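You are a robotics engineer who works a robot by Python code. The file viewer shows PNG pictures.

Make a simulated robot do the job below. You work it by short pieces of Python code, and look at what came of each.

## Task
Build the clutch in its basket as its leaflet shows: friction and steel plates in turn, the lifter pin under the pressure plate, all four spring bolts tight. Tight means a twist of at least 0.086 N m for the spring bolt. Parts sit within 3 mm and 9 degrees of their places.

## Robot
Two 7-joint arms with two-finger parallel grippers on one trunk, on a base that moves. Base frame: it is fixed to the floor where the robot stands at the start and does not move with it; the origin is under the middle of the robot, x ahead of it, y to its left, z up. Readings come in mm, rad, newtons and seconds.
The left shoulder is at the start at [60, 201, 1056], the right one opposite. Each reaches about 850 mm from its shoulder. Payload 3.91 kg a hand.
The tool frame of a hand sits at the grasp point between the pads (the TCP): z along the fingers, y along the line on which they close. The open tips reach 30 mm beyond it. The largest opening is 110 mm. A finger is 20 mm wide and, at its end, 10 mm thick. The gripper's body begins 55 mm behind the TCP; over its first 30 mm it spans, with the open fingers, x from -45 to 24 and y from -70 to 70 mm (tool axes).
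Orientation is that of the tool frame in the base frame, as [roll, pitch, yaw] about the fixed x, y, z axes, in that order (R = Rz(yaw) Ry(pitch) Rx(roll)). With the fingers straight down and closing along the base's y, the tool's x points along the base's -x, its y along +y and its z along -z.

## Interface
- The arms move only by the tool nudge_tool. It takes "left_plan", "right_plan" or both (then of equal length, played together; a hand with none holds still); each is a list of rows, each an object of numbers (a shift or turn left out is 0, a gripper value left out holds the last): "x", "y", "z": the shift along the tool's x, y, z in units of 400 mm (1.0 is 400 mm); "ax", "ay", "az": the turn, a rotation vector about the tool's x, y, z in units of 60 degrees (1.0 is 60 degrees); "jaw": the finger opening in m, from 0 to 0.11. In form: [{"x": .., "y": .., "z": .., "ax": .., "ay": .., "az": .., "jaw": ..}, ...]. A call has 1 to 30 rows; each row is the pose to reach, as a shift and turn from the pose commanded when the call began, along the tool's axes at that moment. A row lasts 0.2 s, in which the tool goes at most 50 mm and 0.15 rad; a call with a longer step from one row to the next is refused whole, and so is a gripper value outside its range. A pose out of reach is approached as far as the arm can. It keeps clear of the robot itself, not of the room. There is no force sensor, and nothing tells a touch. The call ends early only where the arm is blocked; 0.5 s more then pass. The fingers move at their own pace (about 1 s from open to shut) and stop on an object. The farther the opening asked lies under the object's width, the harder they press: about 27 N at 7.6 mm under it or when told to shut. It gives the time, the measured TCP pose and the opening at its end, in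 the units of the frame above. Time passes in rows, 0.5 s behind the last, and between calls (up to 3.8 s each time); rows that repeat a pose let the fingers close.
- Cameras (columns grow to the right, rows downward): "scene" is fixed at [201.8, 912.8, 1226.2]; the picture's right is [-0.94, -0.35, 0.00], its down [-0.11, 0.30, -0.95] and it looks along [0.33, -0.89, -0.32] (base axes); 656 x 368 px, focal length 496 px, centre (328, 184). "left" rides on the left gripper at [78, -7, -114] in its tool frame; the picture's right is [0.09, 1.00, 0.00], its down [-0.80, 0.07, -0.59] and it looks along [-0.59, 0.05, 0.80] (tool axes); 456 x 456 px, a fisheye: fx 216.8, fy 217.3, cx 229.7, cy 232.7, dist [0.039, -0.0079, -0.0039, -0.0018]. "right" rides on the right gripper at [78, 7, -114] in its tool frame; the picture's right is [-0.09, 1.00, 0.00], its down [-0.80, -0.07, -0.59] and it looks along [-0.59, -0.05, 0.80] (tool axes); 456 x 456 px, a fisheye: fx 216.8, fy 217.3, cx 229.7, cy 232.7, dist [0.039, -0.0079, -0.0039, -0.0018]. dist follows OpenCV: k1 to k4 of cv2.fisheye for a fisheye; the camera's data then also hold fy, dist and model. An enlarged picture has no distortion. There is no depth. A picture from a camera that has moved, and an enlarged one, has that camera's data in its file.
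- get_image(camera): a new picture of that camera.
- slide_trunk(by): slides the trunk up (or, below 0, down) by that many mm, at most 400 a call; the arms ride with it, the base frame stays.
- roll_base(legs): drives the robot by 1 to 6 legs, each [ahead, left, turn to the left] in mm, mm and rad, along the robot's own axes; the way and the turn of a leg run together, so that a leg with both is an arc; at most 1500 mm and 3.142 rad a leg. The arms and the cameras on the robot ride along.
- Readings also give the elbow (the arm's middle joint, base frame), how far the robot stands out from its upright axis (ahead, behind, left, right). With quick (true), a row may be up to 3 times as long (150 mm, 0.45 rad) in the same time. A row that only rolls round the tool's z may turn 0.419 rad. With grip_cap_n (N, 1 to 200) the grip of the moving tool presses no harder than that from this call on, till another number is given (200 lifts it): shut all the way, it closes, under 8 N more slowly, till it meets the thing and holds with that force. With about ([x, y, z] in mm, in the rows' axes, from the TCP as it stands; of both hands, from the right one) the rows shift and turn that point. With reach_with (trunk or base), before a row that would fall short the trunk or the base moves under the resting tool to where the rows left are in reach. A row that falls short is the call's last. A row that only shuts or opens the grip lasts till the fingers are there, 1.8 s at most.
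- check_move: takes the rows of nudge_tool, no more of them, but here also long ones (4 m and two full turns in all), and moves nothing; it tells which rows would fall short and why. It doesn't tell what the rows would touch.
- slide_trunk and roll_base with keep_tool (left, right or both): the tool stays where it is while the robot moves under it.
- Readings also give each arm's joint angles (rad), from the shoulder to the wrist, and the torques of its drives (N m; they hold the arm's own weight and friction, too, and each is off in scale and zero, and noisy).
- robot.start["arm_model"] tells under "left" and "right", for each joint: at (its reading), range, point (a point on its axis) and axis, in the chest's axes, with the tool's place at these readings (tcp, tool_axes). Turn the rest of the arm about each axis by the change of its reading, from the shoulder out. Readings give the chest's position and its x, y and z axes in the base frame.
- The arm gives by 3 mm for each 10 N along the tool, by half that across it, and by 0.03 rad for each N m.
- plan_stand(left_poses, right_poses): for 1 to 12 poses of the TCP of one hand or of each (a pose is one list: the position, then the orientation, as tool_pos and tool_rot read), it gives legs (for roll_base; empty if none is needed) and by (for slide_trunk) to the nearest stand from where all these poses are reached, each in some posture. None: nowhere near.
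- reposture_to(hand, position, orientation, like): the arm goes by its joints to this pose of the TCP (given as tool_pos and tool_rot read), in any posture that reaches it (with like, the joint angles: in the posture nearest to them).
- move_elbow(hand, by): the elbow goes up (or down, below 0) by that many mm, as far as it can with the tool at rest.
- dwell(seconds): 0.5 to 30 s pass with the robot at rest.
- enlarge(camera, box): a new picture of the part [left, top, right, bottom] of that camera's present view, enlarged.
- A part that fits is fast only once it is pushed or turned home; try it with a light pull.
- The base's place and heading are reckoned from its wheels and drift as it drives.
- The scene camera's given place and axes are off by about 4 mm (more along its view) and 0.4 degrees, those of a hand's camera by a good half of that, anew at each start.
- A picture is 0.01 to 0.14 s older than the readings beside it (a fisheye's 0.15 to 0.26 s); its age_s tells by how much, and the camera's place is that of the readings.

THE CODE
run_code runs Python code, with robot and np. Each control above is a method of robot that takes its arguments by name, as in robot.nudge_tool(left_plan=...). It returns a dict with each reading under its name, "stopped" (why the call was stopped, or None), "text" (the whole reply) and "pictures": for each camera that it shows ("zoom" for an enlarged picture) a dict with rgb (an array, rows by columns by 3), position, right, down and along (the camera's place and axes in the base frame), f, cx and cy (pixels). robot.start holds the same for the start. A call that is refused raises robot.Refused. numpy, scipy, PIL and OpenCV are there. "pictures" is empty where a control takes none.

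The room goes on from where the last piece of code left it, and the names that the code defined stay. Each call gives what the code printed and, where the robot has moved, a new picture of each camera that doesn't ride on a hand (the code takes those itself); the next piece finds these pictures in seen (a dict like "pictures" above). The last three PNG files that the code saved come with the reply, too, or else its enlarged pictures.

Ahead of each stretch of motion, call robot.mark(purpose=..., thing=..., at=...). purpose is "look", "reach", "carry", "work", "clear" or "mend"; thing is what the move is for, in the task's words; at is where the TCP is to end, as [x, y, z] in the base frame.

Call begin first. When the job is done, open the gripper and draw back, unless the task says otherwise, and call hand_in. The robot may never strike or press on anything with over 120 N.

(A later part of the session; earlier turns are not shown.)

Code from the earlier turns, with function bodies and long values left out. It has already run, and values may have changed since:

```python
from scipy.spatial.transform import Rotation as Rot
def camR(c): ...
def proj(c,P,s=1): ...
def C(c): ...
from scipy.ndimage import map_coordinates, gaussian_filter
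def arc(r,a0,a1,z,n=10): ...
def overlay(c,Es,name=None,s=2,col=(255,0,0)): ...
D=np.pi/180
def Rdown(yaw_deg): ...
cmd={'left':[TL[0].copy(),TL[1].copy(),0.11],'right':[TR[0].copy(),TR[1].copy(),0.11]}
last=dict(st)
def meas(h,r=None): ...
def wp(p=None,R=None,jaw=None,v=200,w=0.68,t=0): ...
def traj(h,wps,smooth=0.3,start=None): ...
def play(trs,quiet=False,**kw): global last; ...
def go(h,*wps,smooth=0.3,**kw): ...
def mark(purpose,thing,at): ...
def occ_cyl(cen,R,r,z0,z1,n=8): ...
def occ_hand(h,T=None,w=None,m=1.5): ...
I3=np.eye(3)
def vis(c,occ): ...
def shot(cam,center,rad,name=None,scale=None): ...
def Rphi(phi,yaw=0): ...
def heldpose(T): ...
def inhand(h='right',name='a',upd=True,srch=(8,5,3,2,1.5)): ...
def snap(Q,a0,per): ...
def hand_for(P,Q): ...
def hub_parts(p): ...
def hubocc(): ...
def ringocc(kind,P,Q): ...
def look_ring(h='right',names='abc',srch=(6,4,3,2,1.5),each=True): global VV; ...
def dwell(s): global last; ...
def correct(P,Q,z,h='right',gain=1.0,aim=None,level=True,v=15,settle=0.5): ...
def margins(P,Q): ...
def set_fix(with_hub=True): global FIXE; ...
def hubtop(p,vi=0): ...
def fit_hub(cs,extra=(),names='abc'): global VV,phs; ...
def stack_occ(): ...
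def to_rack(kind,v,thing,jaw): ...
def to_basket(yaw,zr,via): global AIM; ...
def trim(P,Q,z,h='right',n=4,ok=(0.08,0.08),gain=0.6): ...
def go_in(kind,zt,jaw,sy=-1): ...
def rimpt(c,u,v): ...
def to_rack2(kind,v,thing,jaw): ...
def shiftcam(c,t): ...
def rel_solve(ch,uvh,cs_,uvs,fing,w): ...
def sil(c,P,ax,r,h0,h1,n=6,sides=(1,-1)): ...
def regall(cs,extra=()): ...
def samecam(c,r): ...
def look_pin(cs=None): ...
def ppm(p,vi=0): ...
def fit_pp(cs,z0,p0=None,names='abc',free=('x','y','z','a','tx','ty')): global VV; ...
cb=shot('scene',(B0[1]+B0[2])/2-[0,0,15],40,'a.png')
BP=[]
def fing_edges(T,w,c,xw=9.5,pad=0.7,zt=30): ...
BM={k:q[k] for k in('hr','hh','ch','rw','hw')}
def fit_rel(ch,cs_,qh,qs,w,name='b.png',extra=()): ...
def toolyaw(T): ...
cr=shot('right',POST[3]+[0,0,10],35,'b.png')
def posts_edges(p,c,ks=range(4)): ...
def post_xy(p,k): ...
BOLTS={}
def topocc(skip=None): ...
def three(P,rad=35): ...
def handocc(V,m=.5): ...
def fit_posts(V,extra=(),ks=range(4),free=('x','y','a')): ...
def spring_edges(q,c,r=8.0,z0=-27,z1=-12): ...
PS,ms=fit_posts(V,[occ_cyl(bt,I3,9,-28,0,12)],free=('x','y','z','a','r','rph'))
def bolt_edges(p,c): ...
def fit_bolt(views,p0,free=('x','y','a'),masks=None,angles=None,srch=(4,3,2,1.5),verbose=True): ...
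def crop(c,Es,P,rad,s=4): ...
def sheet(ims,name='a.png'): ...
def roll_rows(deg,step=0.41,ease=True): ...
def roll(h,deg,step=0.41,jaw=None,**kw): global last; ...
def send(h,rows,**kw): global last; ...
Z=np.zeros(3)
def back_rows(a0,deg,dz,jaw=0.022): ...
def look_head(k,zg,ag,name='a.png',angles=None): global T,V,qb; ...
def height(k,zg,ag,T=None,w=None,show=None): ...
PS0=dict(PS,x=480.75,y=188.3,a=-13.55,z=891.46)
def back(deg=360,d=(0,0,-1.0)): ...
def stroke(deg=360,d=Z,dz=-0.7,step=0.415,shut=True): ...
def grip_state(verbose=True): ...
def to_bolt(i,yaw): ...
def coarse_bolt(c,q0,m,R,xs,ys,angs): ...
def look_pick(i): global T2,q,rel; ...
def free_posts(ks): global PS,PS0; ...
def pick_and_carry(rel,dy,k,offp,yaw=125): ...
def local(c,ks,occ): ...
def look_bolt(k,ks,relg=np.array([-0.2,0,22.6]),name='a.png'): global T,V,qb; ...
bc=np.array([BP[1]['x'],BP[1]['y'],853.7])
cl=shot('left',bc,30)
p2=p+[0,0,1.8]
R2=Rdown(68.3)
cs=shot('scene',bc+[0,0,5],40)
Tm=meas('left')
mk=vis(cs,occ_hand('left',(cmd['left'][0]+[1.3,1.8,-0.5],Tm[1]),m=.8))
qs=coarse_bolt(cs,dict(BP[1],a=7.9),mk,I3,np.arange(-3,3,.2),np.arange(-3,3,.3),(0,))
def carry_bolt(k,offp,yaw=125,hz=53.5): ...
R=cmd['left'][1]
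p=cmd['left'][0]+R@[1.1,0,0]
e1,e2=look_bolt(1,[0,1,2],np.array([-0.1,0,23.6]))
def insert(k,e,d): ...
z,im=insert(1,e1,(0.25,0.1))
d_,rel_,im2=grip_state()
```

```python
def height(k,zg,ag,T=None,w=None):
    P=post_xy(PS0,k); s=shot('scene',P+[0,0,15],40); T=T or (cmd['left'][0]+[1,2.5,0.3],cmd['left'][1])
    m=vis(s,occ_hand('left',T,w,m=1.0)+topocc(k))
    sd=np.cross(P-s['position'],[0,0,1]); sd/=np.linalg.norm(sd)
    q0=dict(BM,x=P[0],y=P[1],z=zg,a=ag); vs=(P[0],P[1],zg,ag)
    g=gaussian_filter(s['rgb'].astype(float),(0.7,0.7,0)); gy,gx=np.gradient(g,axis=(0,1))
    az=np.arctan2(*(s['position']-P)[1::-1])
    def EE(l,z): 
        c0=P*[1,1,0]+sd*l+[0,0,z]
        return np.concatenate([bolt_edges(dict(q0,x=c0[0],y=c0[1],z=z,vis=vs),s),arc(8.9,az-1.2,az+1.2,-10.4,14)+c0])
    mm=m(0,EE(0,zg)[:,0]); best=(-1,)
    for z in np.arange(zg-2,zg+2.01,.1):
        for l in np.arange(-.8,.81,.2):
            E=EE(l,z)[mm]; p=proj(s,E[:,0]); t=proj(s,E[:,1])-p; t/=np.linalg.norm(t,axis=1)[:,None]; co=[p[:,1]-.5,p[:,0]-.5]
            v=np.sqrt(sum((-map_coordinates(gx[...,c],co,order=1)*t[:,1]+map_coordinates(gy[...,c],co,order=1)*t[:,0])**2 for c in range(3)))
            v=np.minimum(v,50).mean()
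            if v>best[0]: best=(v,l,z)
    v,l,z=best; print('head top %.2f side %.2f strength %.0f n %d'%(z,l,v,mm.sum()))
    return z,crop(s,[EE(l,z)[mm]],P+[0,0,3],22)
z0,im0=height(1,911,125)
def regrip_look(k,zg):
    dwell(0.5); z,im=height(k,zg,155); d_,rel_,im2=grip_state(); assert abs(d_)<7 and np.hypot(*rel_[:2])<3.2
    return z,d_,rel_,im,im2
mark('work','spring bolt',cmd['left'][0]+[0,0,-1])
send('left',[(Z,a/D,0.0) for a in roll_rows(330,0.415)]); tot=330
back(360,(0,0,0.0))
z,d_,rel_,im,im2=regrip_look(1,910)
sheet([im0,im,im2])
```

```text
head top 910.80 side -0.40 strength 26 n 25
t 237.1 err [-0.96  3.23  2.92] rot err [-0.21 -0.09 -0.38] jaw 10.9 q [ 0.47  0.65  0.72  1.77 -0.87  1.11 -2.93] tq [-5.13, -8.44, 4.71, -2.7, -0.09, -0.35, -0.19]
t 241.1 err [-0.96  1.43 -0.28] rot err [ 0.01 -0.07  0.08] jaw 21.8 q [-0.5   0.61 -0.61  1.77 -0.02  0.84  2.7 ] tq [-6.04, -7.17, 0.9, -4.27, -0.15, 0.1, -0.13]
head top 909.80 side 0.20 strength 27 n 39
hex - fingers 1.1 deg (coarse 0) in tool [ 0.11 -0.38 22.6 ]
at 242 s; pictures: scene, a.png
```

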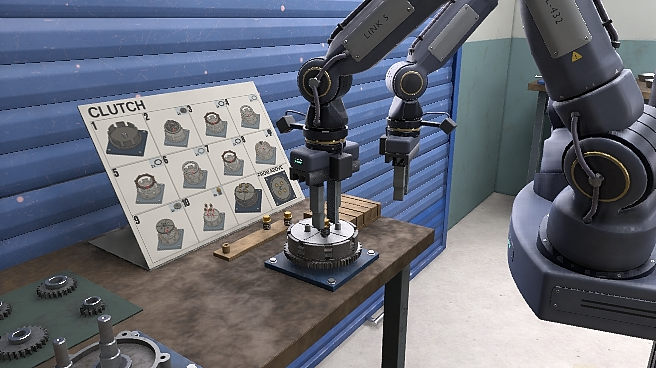

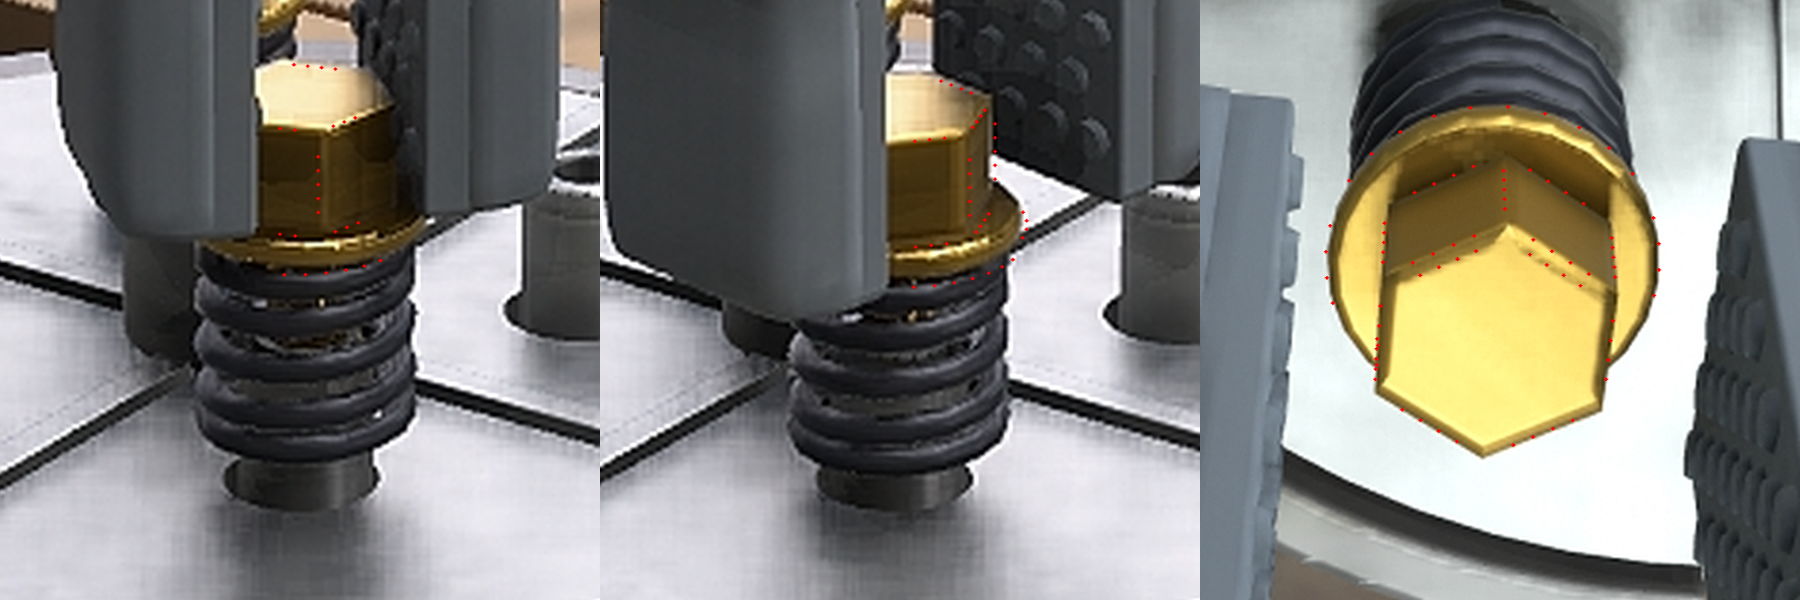

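```python
def regrip_look(k,zg,wait=True):
    if wait: dwell(0.5)
    z,im=height(k,zg,155); P=post_xy(PS0,k)
    cs=shot('scene',P+[0,0,15],40); Tm=meas('left'); cl=shot('left',Tm[0]+Tm[1]@[0,0,27],24); T=cl['tool']; m=vis(cl,occ_hand('left',T,m=.3))
    bt=T[0]+T[1]@[0,0,22.8]
    q=coarse_bolt(cl,dict(BM,x=bt[0],y=bt[1],z=bt[2],a=toolyaw(T)),m,T[1],np.arange(-3.5,3.5,.15),np.arange(-3,3,.15),(-8,-4,0,4,8))
    q=fit_bolt([cl],q,free=('x','y','a'),masks=[m],srch=(2,1.5),verbose=False); d=(q['a']-toolyaw(T)+30)%60-30
    qs=dict(BM,x=P[0],y=P[1],z=z,a=q['a'])
    rel,T2=fit_rel(cl,cs,q,qs,last['left_grip_width'],name=None,extra=[occ_cyl(P*[1,1,0]+[0,0,z],I3,7,-9,0,6),occ_cyl(P*[1,1,0]+[0,0,z],I3,9,-11,-9,2)]+topocc(k))
    print('hex - fingers %.1f'%d); E=bolt_edges(q,cl)
    return z,d,rel,[im,crop(cs,[fing_edges(T2,last['left_grip_width'],cs)],P+[0,0,12],26,s=3),crop(cl,[E[m(0,E[:,0])]],bt-[0,0,5],20,s=2)]
z,d_,rel_,ims=regrip_look(1,909.8,False); sheet(ims)
```

```text
head top 909.80 side 0.20 strength 27 n 39
score 0.42 {'s': -0.0, 'h': -1.13} bolt top in tool [ 0.57 -0.43 21.81] true-cmd [ 0.22  2.01 -0.97]
hex - fingers 1.0
at 242 s; pictures: a.png
```

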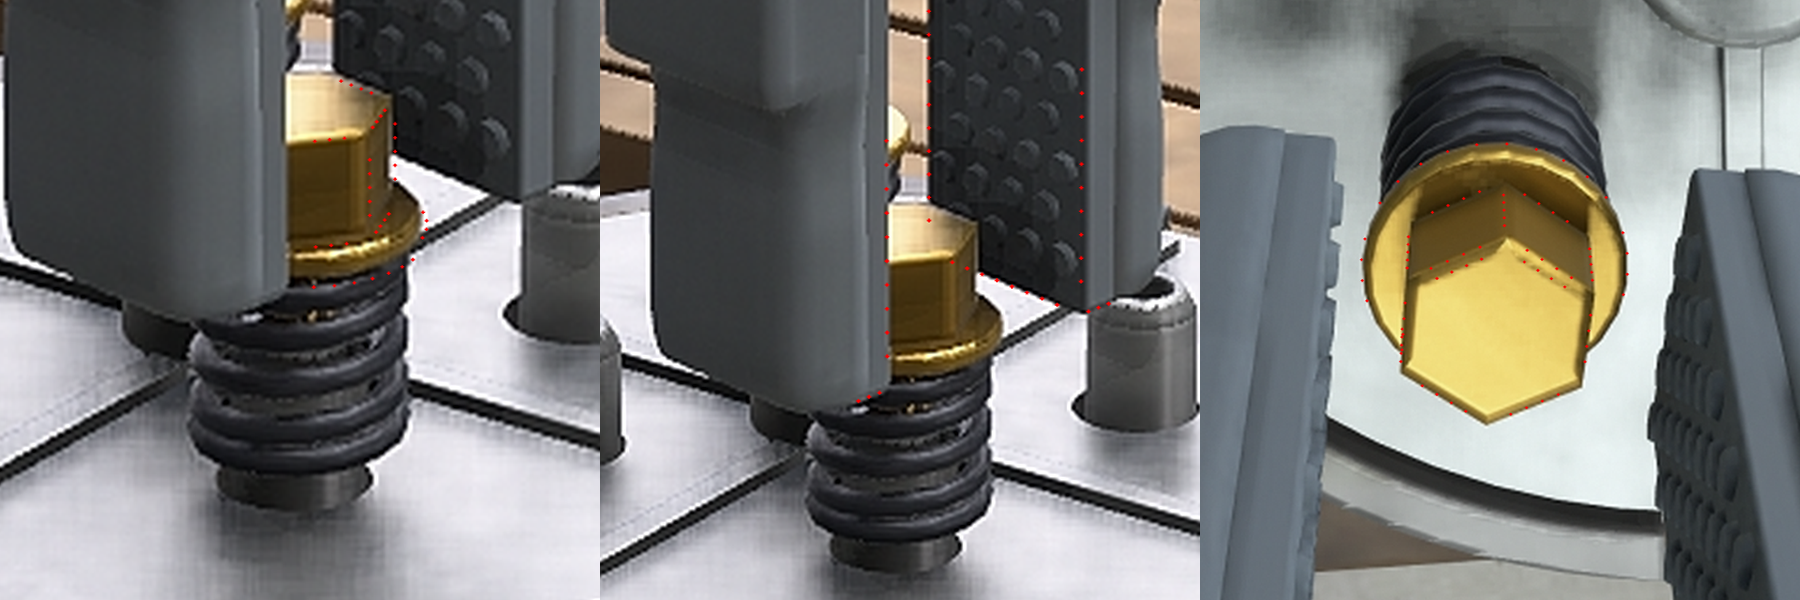

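```python
def corr(rel):
    d=np.array([0.6*rel[0],0.6*rel[1],rel[2]-23.0])
    if np.hypot(*rel[:2])<0.8: d[:2]=0
    if -0.5<d[2]<0.7: d[2]=0
    return cmd['left'][1]@d
def cycle(k,z,rel):
    global tot
    mark('work','spring bolt',cmd['left'][0]+[0,0,-1])
    stroke(360,corr(rel),dz=-0.7); tot+=360
    w,t7=last['left_grip_width'],last['left_joint torques'][6]
    assert 10<w<11.6 and t7>-0.3,(w,t7)
    back(360,(0,0,-0.3))
    z,d_,rel,ims=regrip_look(k,z-1); sheet(ims)
    assert abs(d_)<7 and np.hypot(*rel[:2])<3.2 and 20<rel[2]<25.5
    return z,rel
for _ in range(2): z,rel_=cycle(1,z,rel_)
print(tot)
```

```text
t 245.9 err [ 0.04  3.13 -0.27] rot err [-0.38 -0.2  -0.44] jaw 10.7 q [ 0.49  0.65  0.74  1.77 -0.88  1.11 -2.92] tq [-5.96, -10.45, 5.86, -3.51, -0.13, 0.76, -0.11]
t 250.1 err [0.04 3.03 0.53] rot err [-0.16  0.01 -0.1 ] jaw 21.8 q [-0.5   0.61 -0.61  1.77 -0.02  0.84  2.69] tq [-6.76, -7.52, 0.77, -4.35, 0.0, 0.18, -0.07]
Traceback (most recent call last):
  File "code124", line 2, in height
    P=post_xy(PS0,k); s=shot('scene',P+[0,0,15],40); T=T or (cmd['left'][0]+[1,2.5,0.3],cmd['left'][1])
                        ~~~~^^^^^^^^^^^^^^^^^^^^^^^
  File "code33", line 7, in shot
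    g=robot.get_image(camera=cam)['pictures'][cam]; g['cam']=cam; gc=C(g)
                                                                     ~^^^
  File "code10", line 20, in C
    def C(c): return cc(c,camname(c))
                     ~~^^^^^^^^^^^^^^
  File "code9", line 7, in cc
    k=corr[name] if k is None else k
      ~~~~^^^^^^
TypeError: 'function' object is not subscriptable
at 251 s; pictures: scene
```

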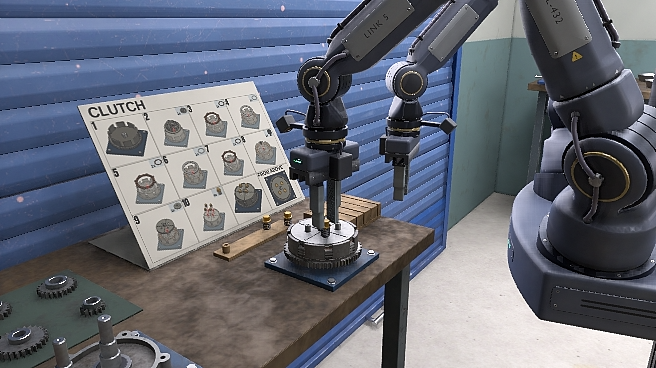

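```python
regrip_shift=corr
corr={}
for c_ in (cb,cl,cr):
    Rr=camR(c_['raw']); corr[c_['cam']]=np.r_[Rot.from_matrix(np.linalg.solve(Rr,camR(c_))).as_rotvec(),np.linalg.solve(Rr,np.array(c_['position'])-np.array(c_['raw']['position']))]
    print(c_['cam'],corr[c_['cam']][:3]/D,corr[c_['cam']][3:],abs(C(c_['raw'])['position']-c_['position']).max(),abs(camR(C(c_['raw']))-camR(c_)).max())
def cycle(k,z,rel):
    global tot
    mark('work','spring bolt',cmd['left'][0]+[0,0,-1])
    stroke(360,regrip_shift(rel),dz=-0.7); tot+=360
    w,t7=last['left_grip_width'],last['left_joint torques'][6]
    assert 10<w<11.6 and t7>-0.3,(w,t7)
    back(360,(0,0,-0.3))
    z,d_,rel,ims=regrip_look(k,z-1); sheet(ims)
    assert abs(d_)<7 and np.hypot(*rel[:2])<3.2 and 20<rel[2]<25.5
    return z,rel
z,d_,rel_,ims=regrip_look(1,908.8,False); sheet(ims); print(tot)
```

```text
scene [-0.12  0.11  0.11] [ 0.82  2.05 -5.57] 0.0 3.885780586188048e-16
left [ 0.03 -0.28 -0.06] [-1.32  0.86 -0.7 ] 0.0 4.440892098500626e-16
right [-0.13  0.07 -0.36] [ 0.35 -2.51 -0.02] 0.0 1.1102230246251565e-16
head top 908.40 side 0.80 strength 25 n 40
score 0.53 {'s': -0.01, 'h': 0.58} bolt top in tool [-0.04  0.02 23.3 ] true-cmd [ 0.98  2.15 -1.06]
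hex - fingers 1.8
690
at 251 s; pictures: a.png
```

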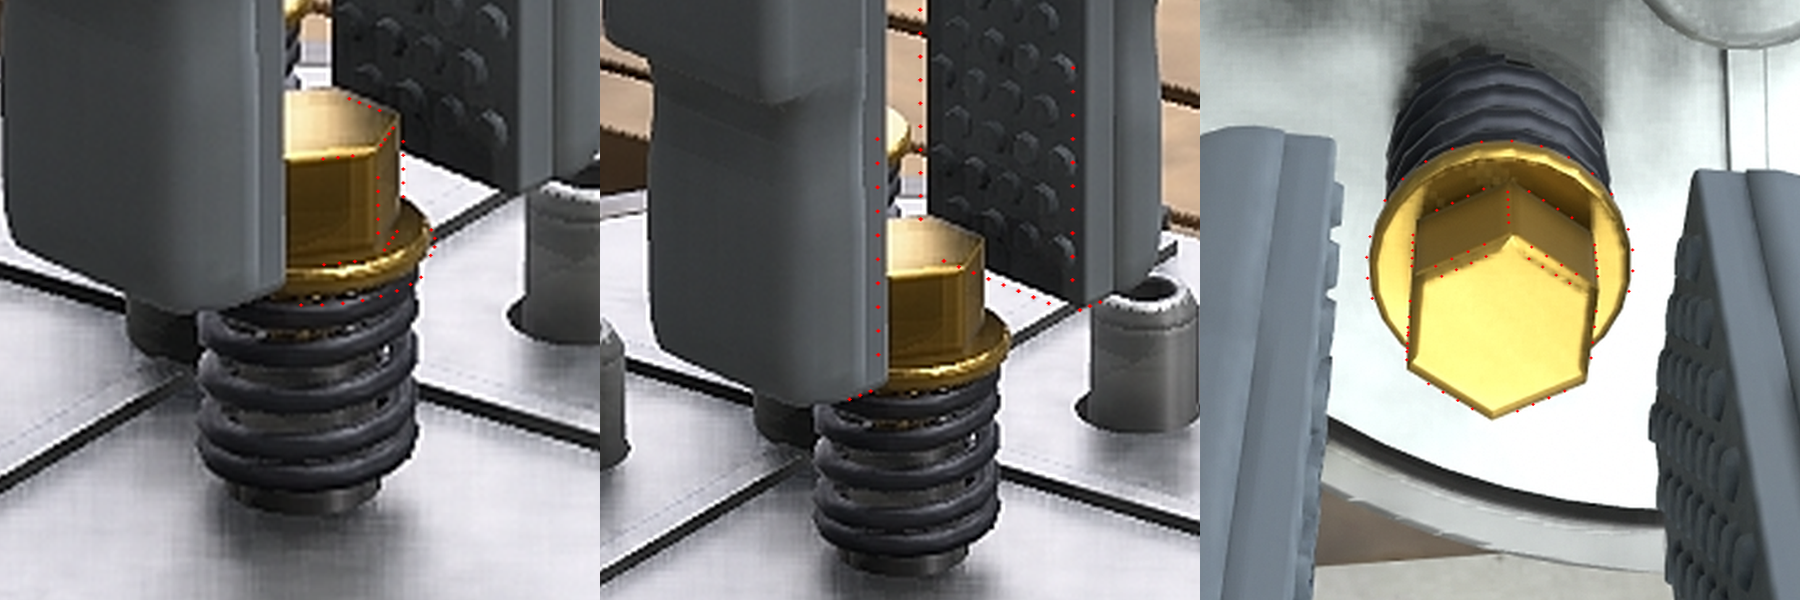

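```python
def height(k,zg,ag,T=None,w=None):
    global SIDE
    P=post_xy(PS0,k); s=shot('scene',P+[0,0,15],40); T=T or (cmd['left'][0]+[1,2.5,0.],cmd['left'][1])
    m=vis(s,occ_hand('left',T,w,m=1.0)+topocc(k))
    sd=np.cross(P-s['position'],[0,0,1]); sd/=np.linalg.norm(sd)
    q0=dict(BM,x=P[0],y=P[1],z=zg,a=ag); vs=(P[0],P[1],zg,ag)
    g=gaussian_filter(s['rgb'].astype(float),(0.7,0.7,0)); gy,gx=np.gradient(g,axis=(0,1))
    az=np.arctan2(*(s['position']-P)[1::-1])
    def EE(l,z): 
        c0=P*[1,1,0]+sd*l+[0,0,z]
        return np.concatenate([bolt_edges(dict(q0,x=c0[0],y=c0[1],z=z,vis=vs,rw=8.85),s),arc(8.7,az-1.2,az+1.2,-10.0,14)+c0])
    mm=m(0,EE(0,zg)[:,0]); best=(-1,)
    for z in np.arange(zg-1.5,zg+1.51,.1):
        for l in np.arange(-1.2,1.21,.15):
            E=EE(l,z)[mm]; p=proj(s,E[:,0]); t=proj(s,E[:,1])-p; t/=np.linalg.norm(t,axis=1)[:,None]; co=[p[:,1]-.5,p[:,0]-.5]
            v=np.sqrt(sum((-map_coordinates(gx[...,c],co,order=1)*t[:,1]+map_coordinates(gy[...,c],co,order=1)*t[:,0])**2 for c in range(3)))
            v=np.minimum(v,50).mean()
            if v>best[0]: best=(v,l,z)
    v,l,z=best; SIDE=sd*l; print('head top %.2f side %.2f strength %.0f n %d'%(z,l,v,mm.sum()))
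    return z,crop(s,[EE(l,z)[mm]],P+[0,0,3],22)
def regrip_look(k,zg,wait=True):
    if wait: dwell(0.5)
    z,im=height(k,zg,toolyaw((0,cmd['left'][1]))); P=post_xy(PS0,k)+SIDE
    cs=shot('scene',P+[0,0,15],40); Tm=meas('left'); cl=shot('left',Tm[0]+Tm[1]@[0,0,27],24); T=cl['tool']; m=vis(cl,occ_hand('left',T,m=.3))
    bt=T[0]+T[1]@[0,0,23]
    q=coarse_bolt(cl,dict(BM,x=bt[0],y=bt[1],z=bt[2],a=toolyaw(T)),m,T[1],np.arange(-3.5,3.5,.15),np.arange(-3,3,.15),(-8,-4,0,4,8))
    q=fit_bolt([cl],q,free=('x','y','a'),masks=[m],srch=(2,1.5),verbose=False); d=(q['a']-toolyaw(T)+30)%60-30
    qs=dict(BM,x=P[0],y=P[1],z=z,a=q['a'])
    rel,T2=fit_rel(cl,cs,q,qs,last['left_grip_width'],name=None,extra=[occ_cyl(P*[1,1,0]+[0,0,z],I3,7,-9,0,6),occ_cyl(P*[1,1,0]+[0,0,z],I3,9,-11,-9,2)]+topocc(k))
    print('hex - fingers %.1f'%d); E=bolt_edges(q,cl)
    return z,d,rel,[im,crop(cs,[fing_edges(T2,last['left_grip_width'],cs)],P+[0,0,12],26,s=3),crop(cl,[E[m(0,E[:,0])]],bt-[0,0,5],20,s=2)]
z,d_,rel_,ims=regrip_look(1,908.8,False)
z,rel_=cycle(1,z,rel_)
print(tot)
```

```text
head top 908.20 side 0.75 strength 26 n 39
score 0.55 {'s': -0.05, 'h': -0.61} bolt top in tool [ 0.44 -0.03 22.47] true-cmd [-0.19  2.08 -2.08]
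hex - fingers 1.4
t 255.5 err [-0.96  1.83  0.1 ] rot err [-0.03 -0.11 -0.27] jaw 11.1 q [ 0.48  0.65  0.73  1.77 -0.88  1.11 -2.92] tq [-5.69, -10.53, 5.72, -4.35, -0.56, 0.4, -0.15]
t 259.8 err [0.34 1.03 0.7 ] rot err [-0.33 -0.22  0.02] jaw 21.8 q [-0.48  0.61 -0.6   1.77 -0.02  0.84  2.7 ] tq [-5.84, -6.99, 1.08, -4.34, -0.12, -0.02, -0.17]
head top 907.20 side -0.00 strength 26 n 41
score 0.58 {'s': 0.06, 'h': -0.25} bolt top in tool [ 0.27 -0.28 22.78] true-cmd [ 0.51  2.01 -2.34]
hex - fingers 2.7
1050
at 260 s; pictures: scene, a.png
```

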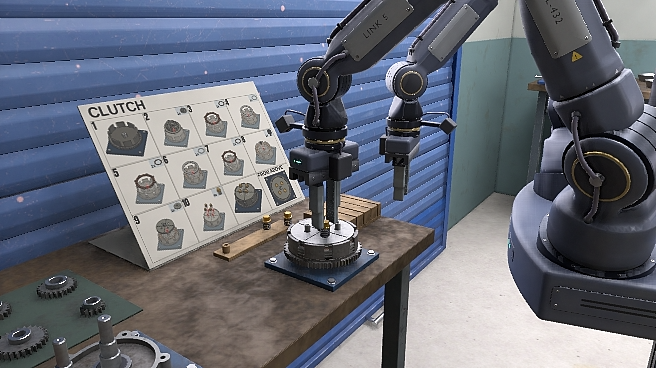

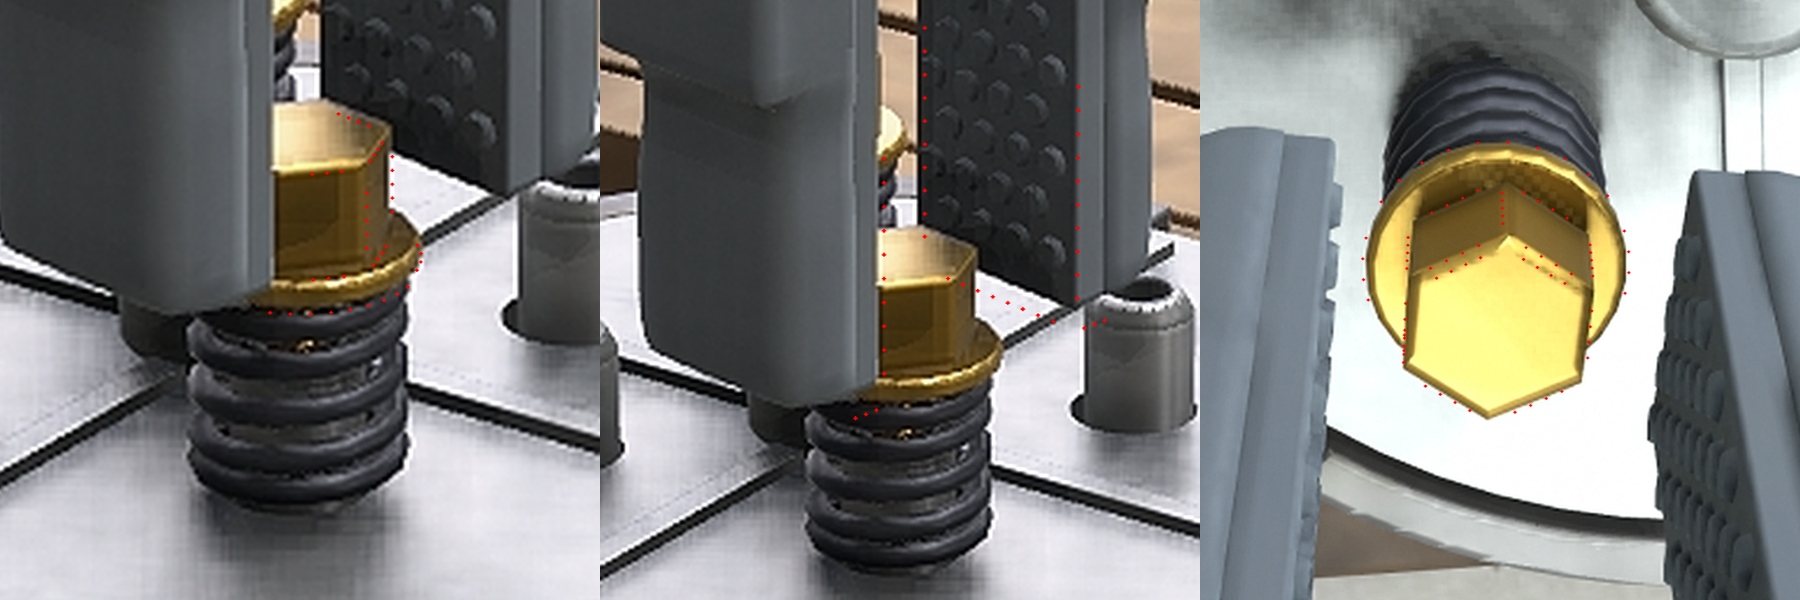

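```python
def fit_rel(ch,cs_,qh,qs,w,name='b.png',extra=()):
    Ph=np.array([qh['x'],qh['y'],qh['z']]); Ps=np.array([qs['x'],qs['y'],qs['z']])
    dh=Ph-ch['position']; dh/=np.linalg.norm(dh); T=ch['tool']
    sd=np.cross(Ps-cs_['position'],[0,0,1]); sd/=np.linalg.norm(sd)
    def tl(p): return (T[0]+(Ps+p['l']*sd)-(Ph+p['h']*dh),T[1])
    def mod(p,vi=0): return fing_edges(tl(p),w,cs_)
    E0=mod(dict(l=0,h=0)); mm=vis(cs_,occ_hand(ch['cam'],tl(dict(l=0,h=0)),w+3.5,m=-1.2)[:2]+list(extra))(0,E0[:,0])
    hor=(abs(E0[:,1,2]-E0[:,0,2])<0.3*np.linalg.norm(E0[:,1]-E0[:,0],axis=1))[mm]
    g=gaussian_filter(cs_['rgb'].astype(float),(0.7,0.7,0)); gy,gx=np.gradient(g,axis=(0,1)); best=(-1,)
    for h in np.arange(-5,5.01,.15):
        for l in np.arange(-.9,.91,.15):
            E=E0[mm]+l*sd-h*dh; p=proj(cs_,E[:,0]); t=proj(cs_,E[:,1])-p; t/=np.linalg.norm(t,axis=1)[:,None]; co=[p[:,1]-.5,p[:,0]-.5]
            v=np.sqrt(sum((-map_coordinates(gx[...,c],co,order=1)*t[:,1]+map_coordinates(gy[...,c],co,order=1)*t[:,0])**2 for c in range(3)))
            v=np.minimum(v,50); v=v[hor].mean()+v[~hor].mean()-3*abs(l)
            if v>best[0]: best=(v,dict(l=l,h=h))
    sc,p=best; T2=tl(p); rel=(Ps+p['l']*sd-T2[0])@T[1]
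    if name: overlay(cs_,[mod(p)[mm],bolt_edges(qs,cs_)],name,1.8)
    print('strength %.0f'%sc,{k:round(float(v),2) for k,v in p.items()},'bolt top in tool',rel,'true-cmd',T2[0]-cmd[ch['cam']][0]); return rel,T2
z,d_,rel_,ims=regrip_look(1,907.8,False); sheet(ims,'b.png')
mark('work','spring bolt',cmd['left'][0]+[0,0,-1.5])
stroke(360,[0,0,-0.8],dz=-0.7); tot+=360
d_,r_,im=grip_state(); im.save('c.png'); print(tot)
```

```text
head top 907.20 side -0.00 strength 27 n 40
strength 74 {'l': 0.45, 'h': 1.9} bolt top in tool [-0.77 -0.16 24.66] true-cmd [ 1.06  1.57 -0.44]
hex - fingers 2.3
t 265.0 err [-1.06  2.63  1.  ] rot err [-0.41 -0.12 -0.44] jaw 10.7 q [ 0.49  0.66  0.74  1.77 -0.89  1.11 -2.92] tq [-5.47, -8.63, 4.73, -2.95, 0.01, 0.15, -0.15]
hex - fingers 4.1 deg (coarse 4) in tool [ 0.1 -0.  22.6]
1410
at 265 s; pictures: scene, b.png, c.png
```

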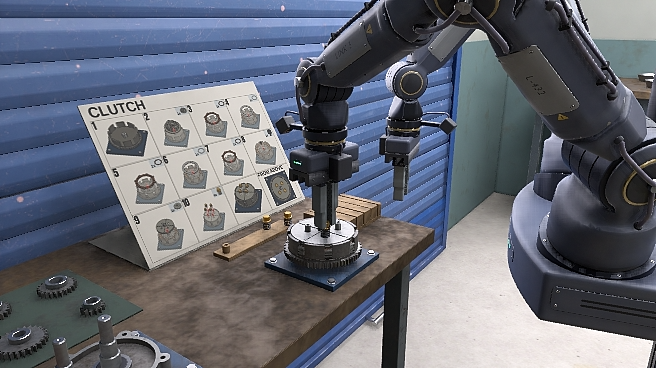

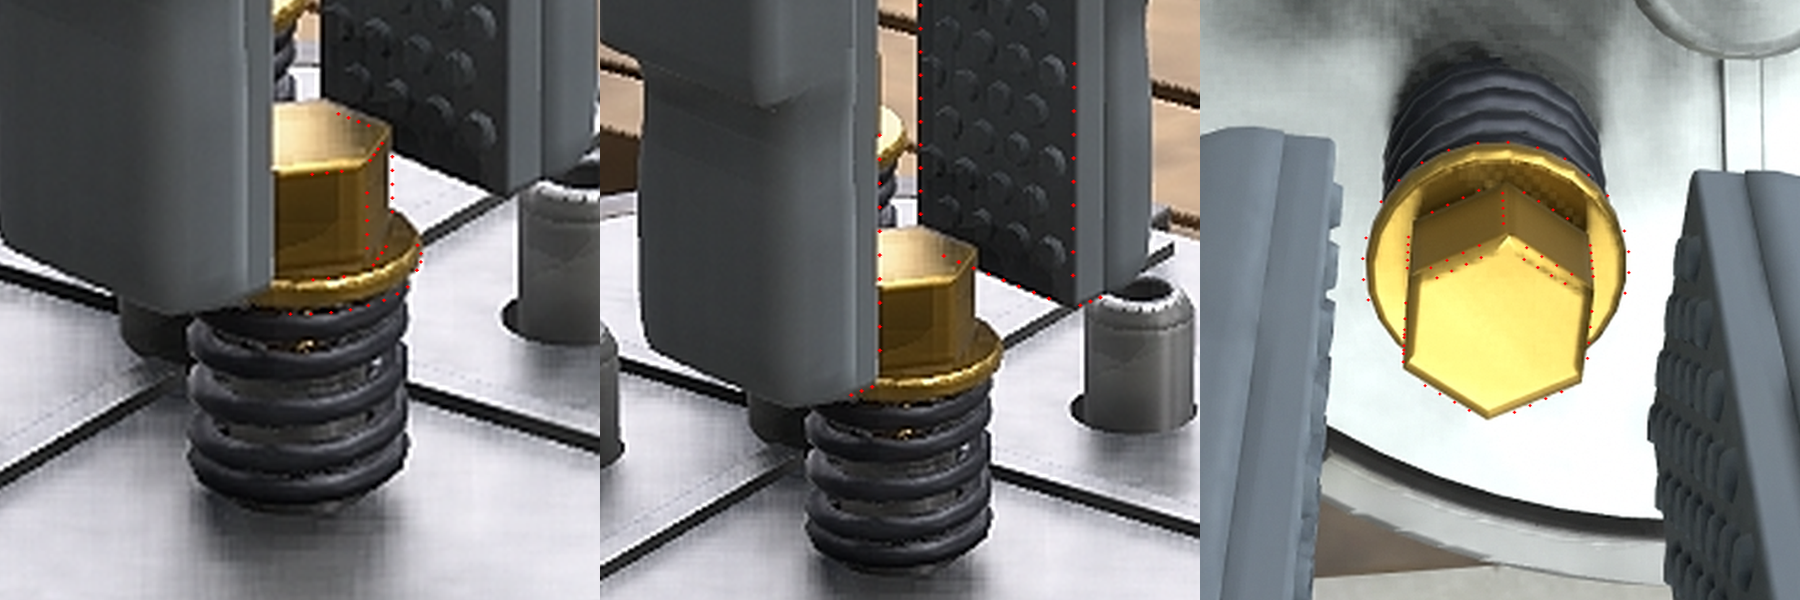

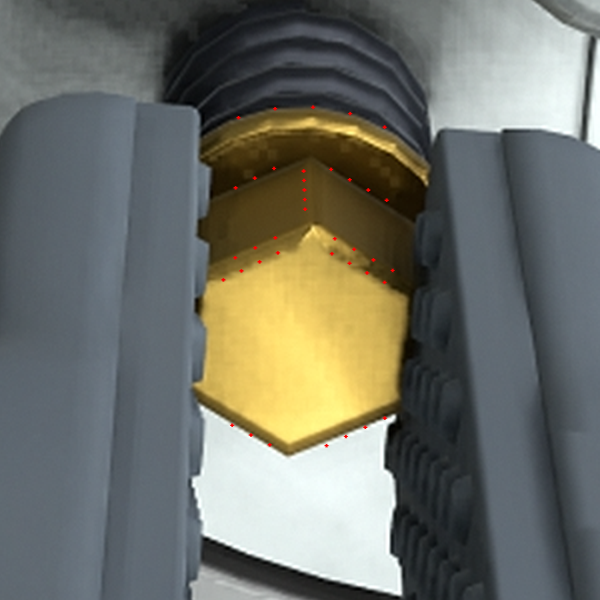

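```python
back(360,(0,0,-0.3))
z,d_,rel_,ims=regrip_look(1,906.9); sheet(ims,'b.png')
assert abs(d_)<7 and np.hypot(*rel_[:2])<3 and 21.8<rel_[2]<25.5
def tighten(deg,d=Z,shut=True):
    global tot
    d=np.array(d,float); pre=([(d,0,0.017)] if d.any() else [])+([(d,0,0.0)] if shut else [])
    n=int(np.ceil(deg/11)); w=np.linspace(1.35,.65,n); a=np.cumsum(w)/w.sum()*deg
    send('left',pre+[(d,x,0.0) for x in a]); tot+=deg
    t7=last['left_joint torques'][6]; print('total',tot,'twist over idle %.2f'%(-0.125-t7),'jaw',last['left_grip_width'])
    d_,r_,im=grip_state(); return -0.125-t7,d_,im
mark('work','spring bolt',cmd['left'][0])
tw,d_,im=tighten(90,regrip_shift(rel_-[0,0,.2])); im.save('c.png')
```

```text
t 269.1 err [-1.76  3.13  1.8 ] rot err [-0.28 -0.12 -0.04] jaw 22.0 q [-0.48  0.61 -0.59  1.77 -0.03  0.83  2.7 ] tq [-5.82, -7.55, 0.75, -3.8, -0.1, 0.14, -0.16]
head top 906.30 side 0.60 strength 28 n 39
strength 68 {'l': 0.15, 'h': 0.4} bolt top in tool [ 0.46  0.44 23.35] true-cmd [-0.03  2.55 -0.85]
hex - fingers 1.1
t 272.4 err [-0.56  2.13  1.6 ] rot err [ 0.08 -0.64 -0.11] jaw 11.4 q [-0.22  0.55 -0.23  1.78 -0.31  0.85  1.36] tq [-6.03, -7.53, 2.79, -2.63, -0.01, 0.66, -0.41]
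total 1500 twist over idle 0.28 jaw 11.4
hex - fingers 0.3 deg (coarse 0) in tool [ 0.97 -0.03 22.6 ]
at 272 s; pictures: scene, b.png, c.png
```

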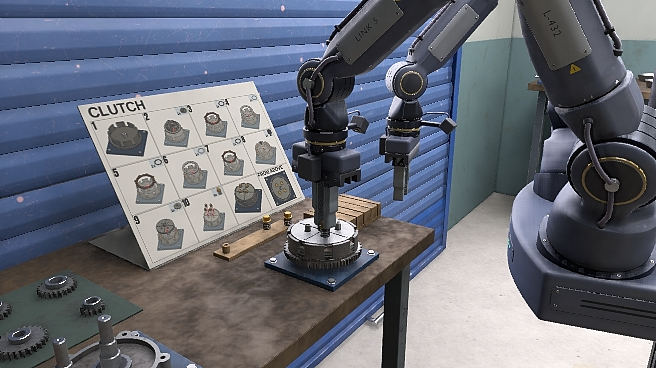

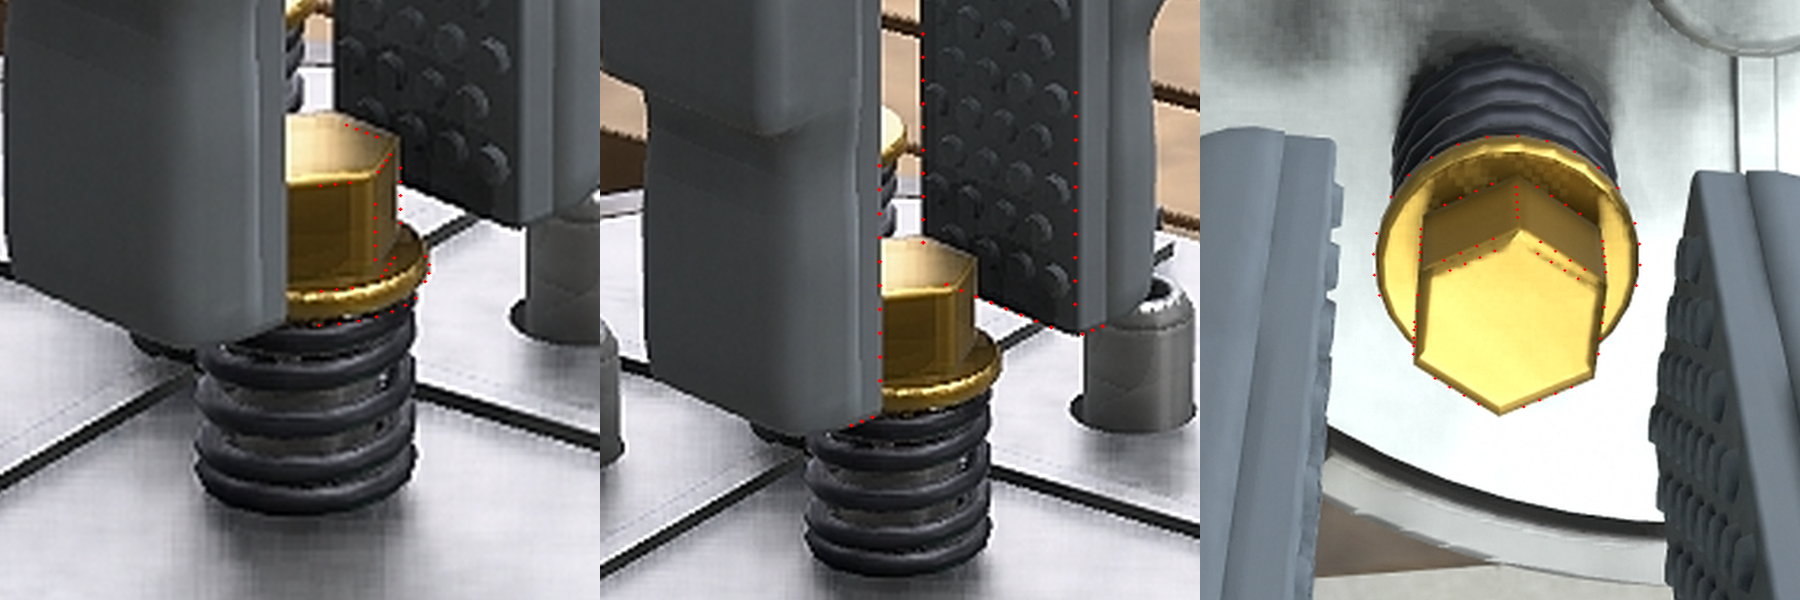

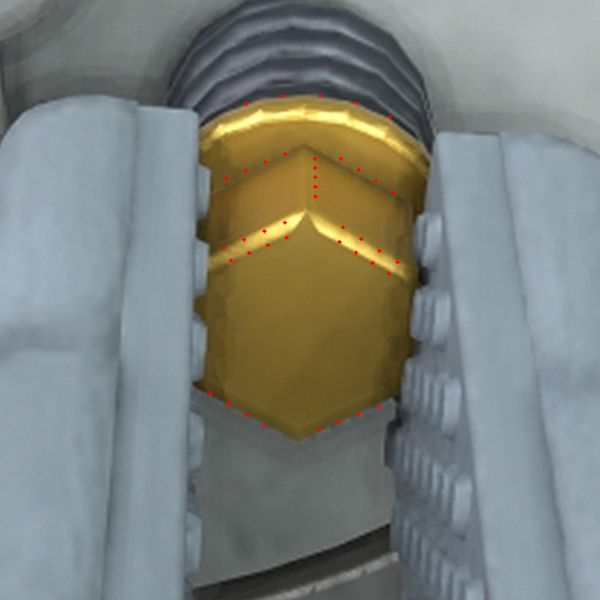

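```python
offb=np.array([1.6,1.9,-0.6])
to_bolt(2,81)
rel,dy=look_pick(2)
BOLTS[1]=post_xy(PS0,1)*[1,1,0]+[0,0,906.8]
free_posts([0,2]); print([post_xy(PS,k) for k in range(4)])
```

```text
left t 276.4 pos [630.8 107.9 891.2] err [1.   1.38 0.9 ] rot err deg [ 0.01 -0.27 -0.52] jaw 24.1 q [-0.27  1.11 -0.2   0.96 -0.18  1.14  1.66]
{'x': 628.8, 'y': 109.72, 'a': 19.27} score 0.52
strength 87 {'l': -0.15, 'h': -2.9} bolt top in tool [-1.49  0.73 35.41] true-cmd [ 2.14  0.38 -1.19]
hex - fingers -1.1544046690214458
{'x': 480.56, 'y': 188.39, 'a': -15.45} n 99 med 0.48
[array([503.23, 201.24, 891.46]), array([467.71, 211.06, 891.46]), array([457.89, 175.53, 891.46]), array([493.41, 165.72, 891.46])]
at 277 s; pictures: scene, b.png, a.png, c.png
```

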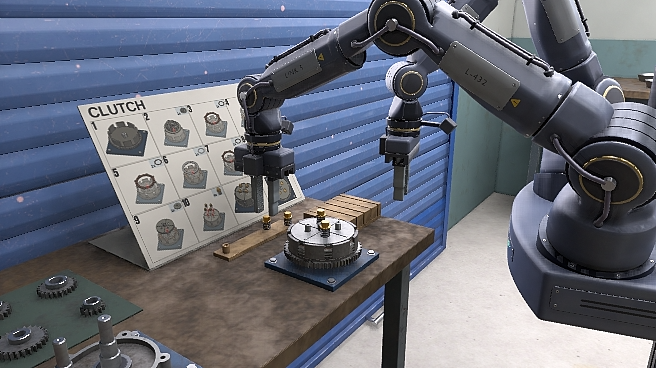

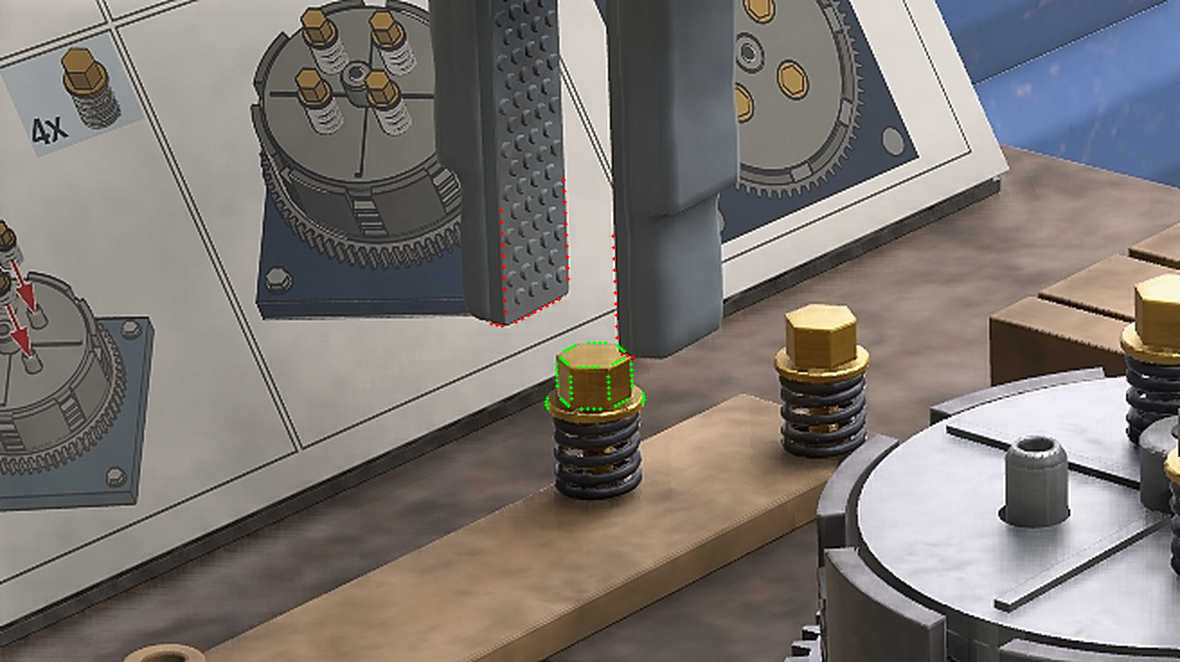

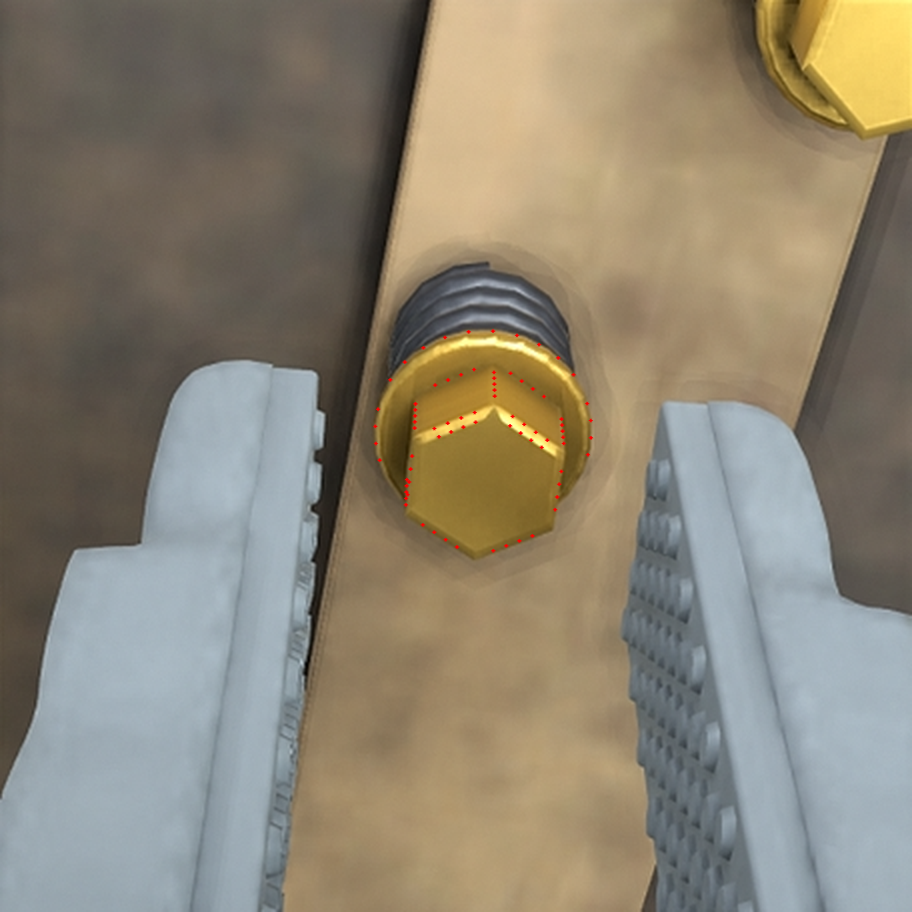

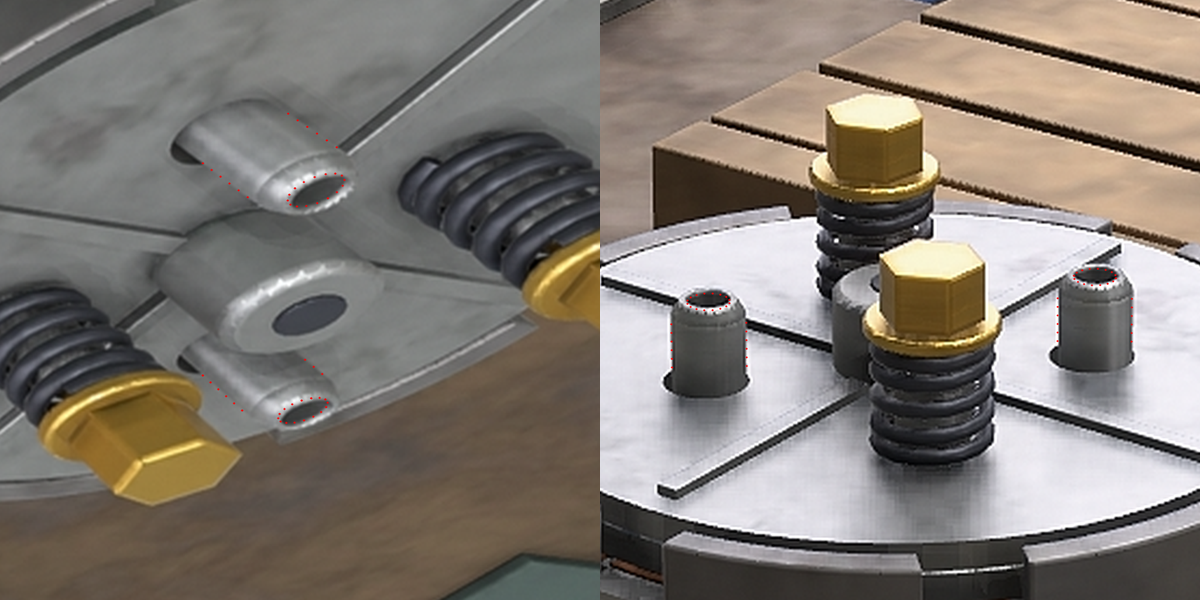

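```python
def down_to_bolt(i,rel,dy):
    y0=toolyaw((0,cmd['left'][1]))
    p=cmd['left'][0]+cmd['left'][1]@np.array([0.8*(rel[0]-0.3),0.8*rel[1],rel[2]-23.2])
    mark('reach','spring bolt',p)
    go('left',wp(p,Rdown(y0+dy),0.021,v=40)); dwell(0.5)
    return look_pick(i)
rel,dy=down_to_bolt(2,rel,dy)
```

```text
left t 278.1 pos [629.7 108.9 880.1] err [0.25 0.88 2.01] rot err deg [-0.04 -0.2   0.17] jaw 21.2 q [-0.26  1.12 -0.2   0.97 -0.18  1.12  1.65]
{'x': 628.51, 'y': 109.14, 'a': 20.28} score 0.56
strength 74 {'l': 0.0, 'h': -2.15} bolt top in tool [ 0.23  0.07 24.98] true-cmd [2.   0.68 0.59]
hex - fingers 0.5237343214469803
at 279 s; pictures: scene, b.png, a.png
```

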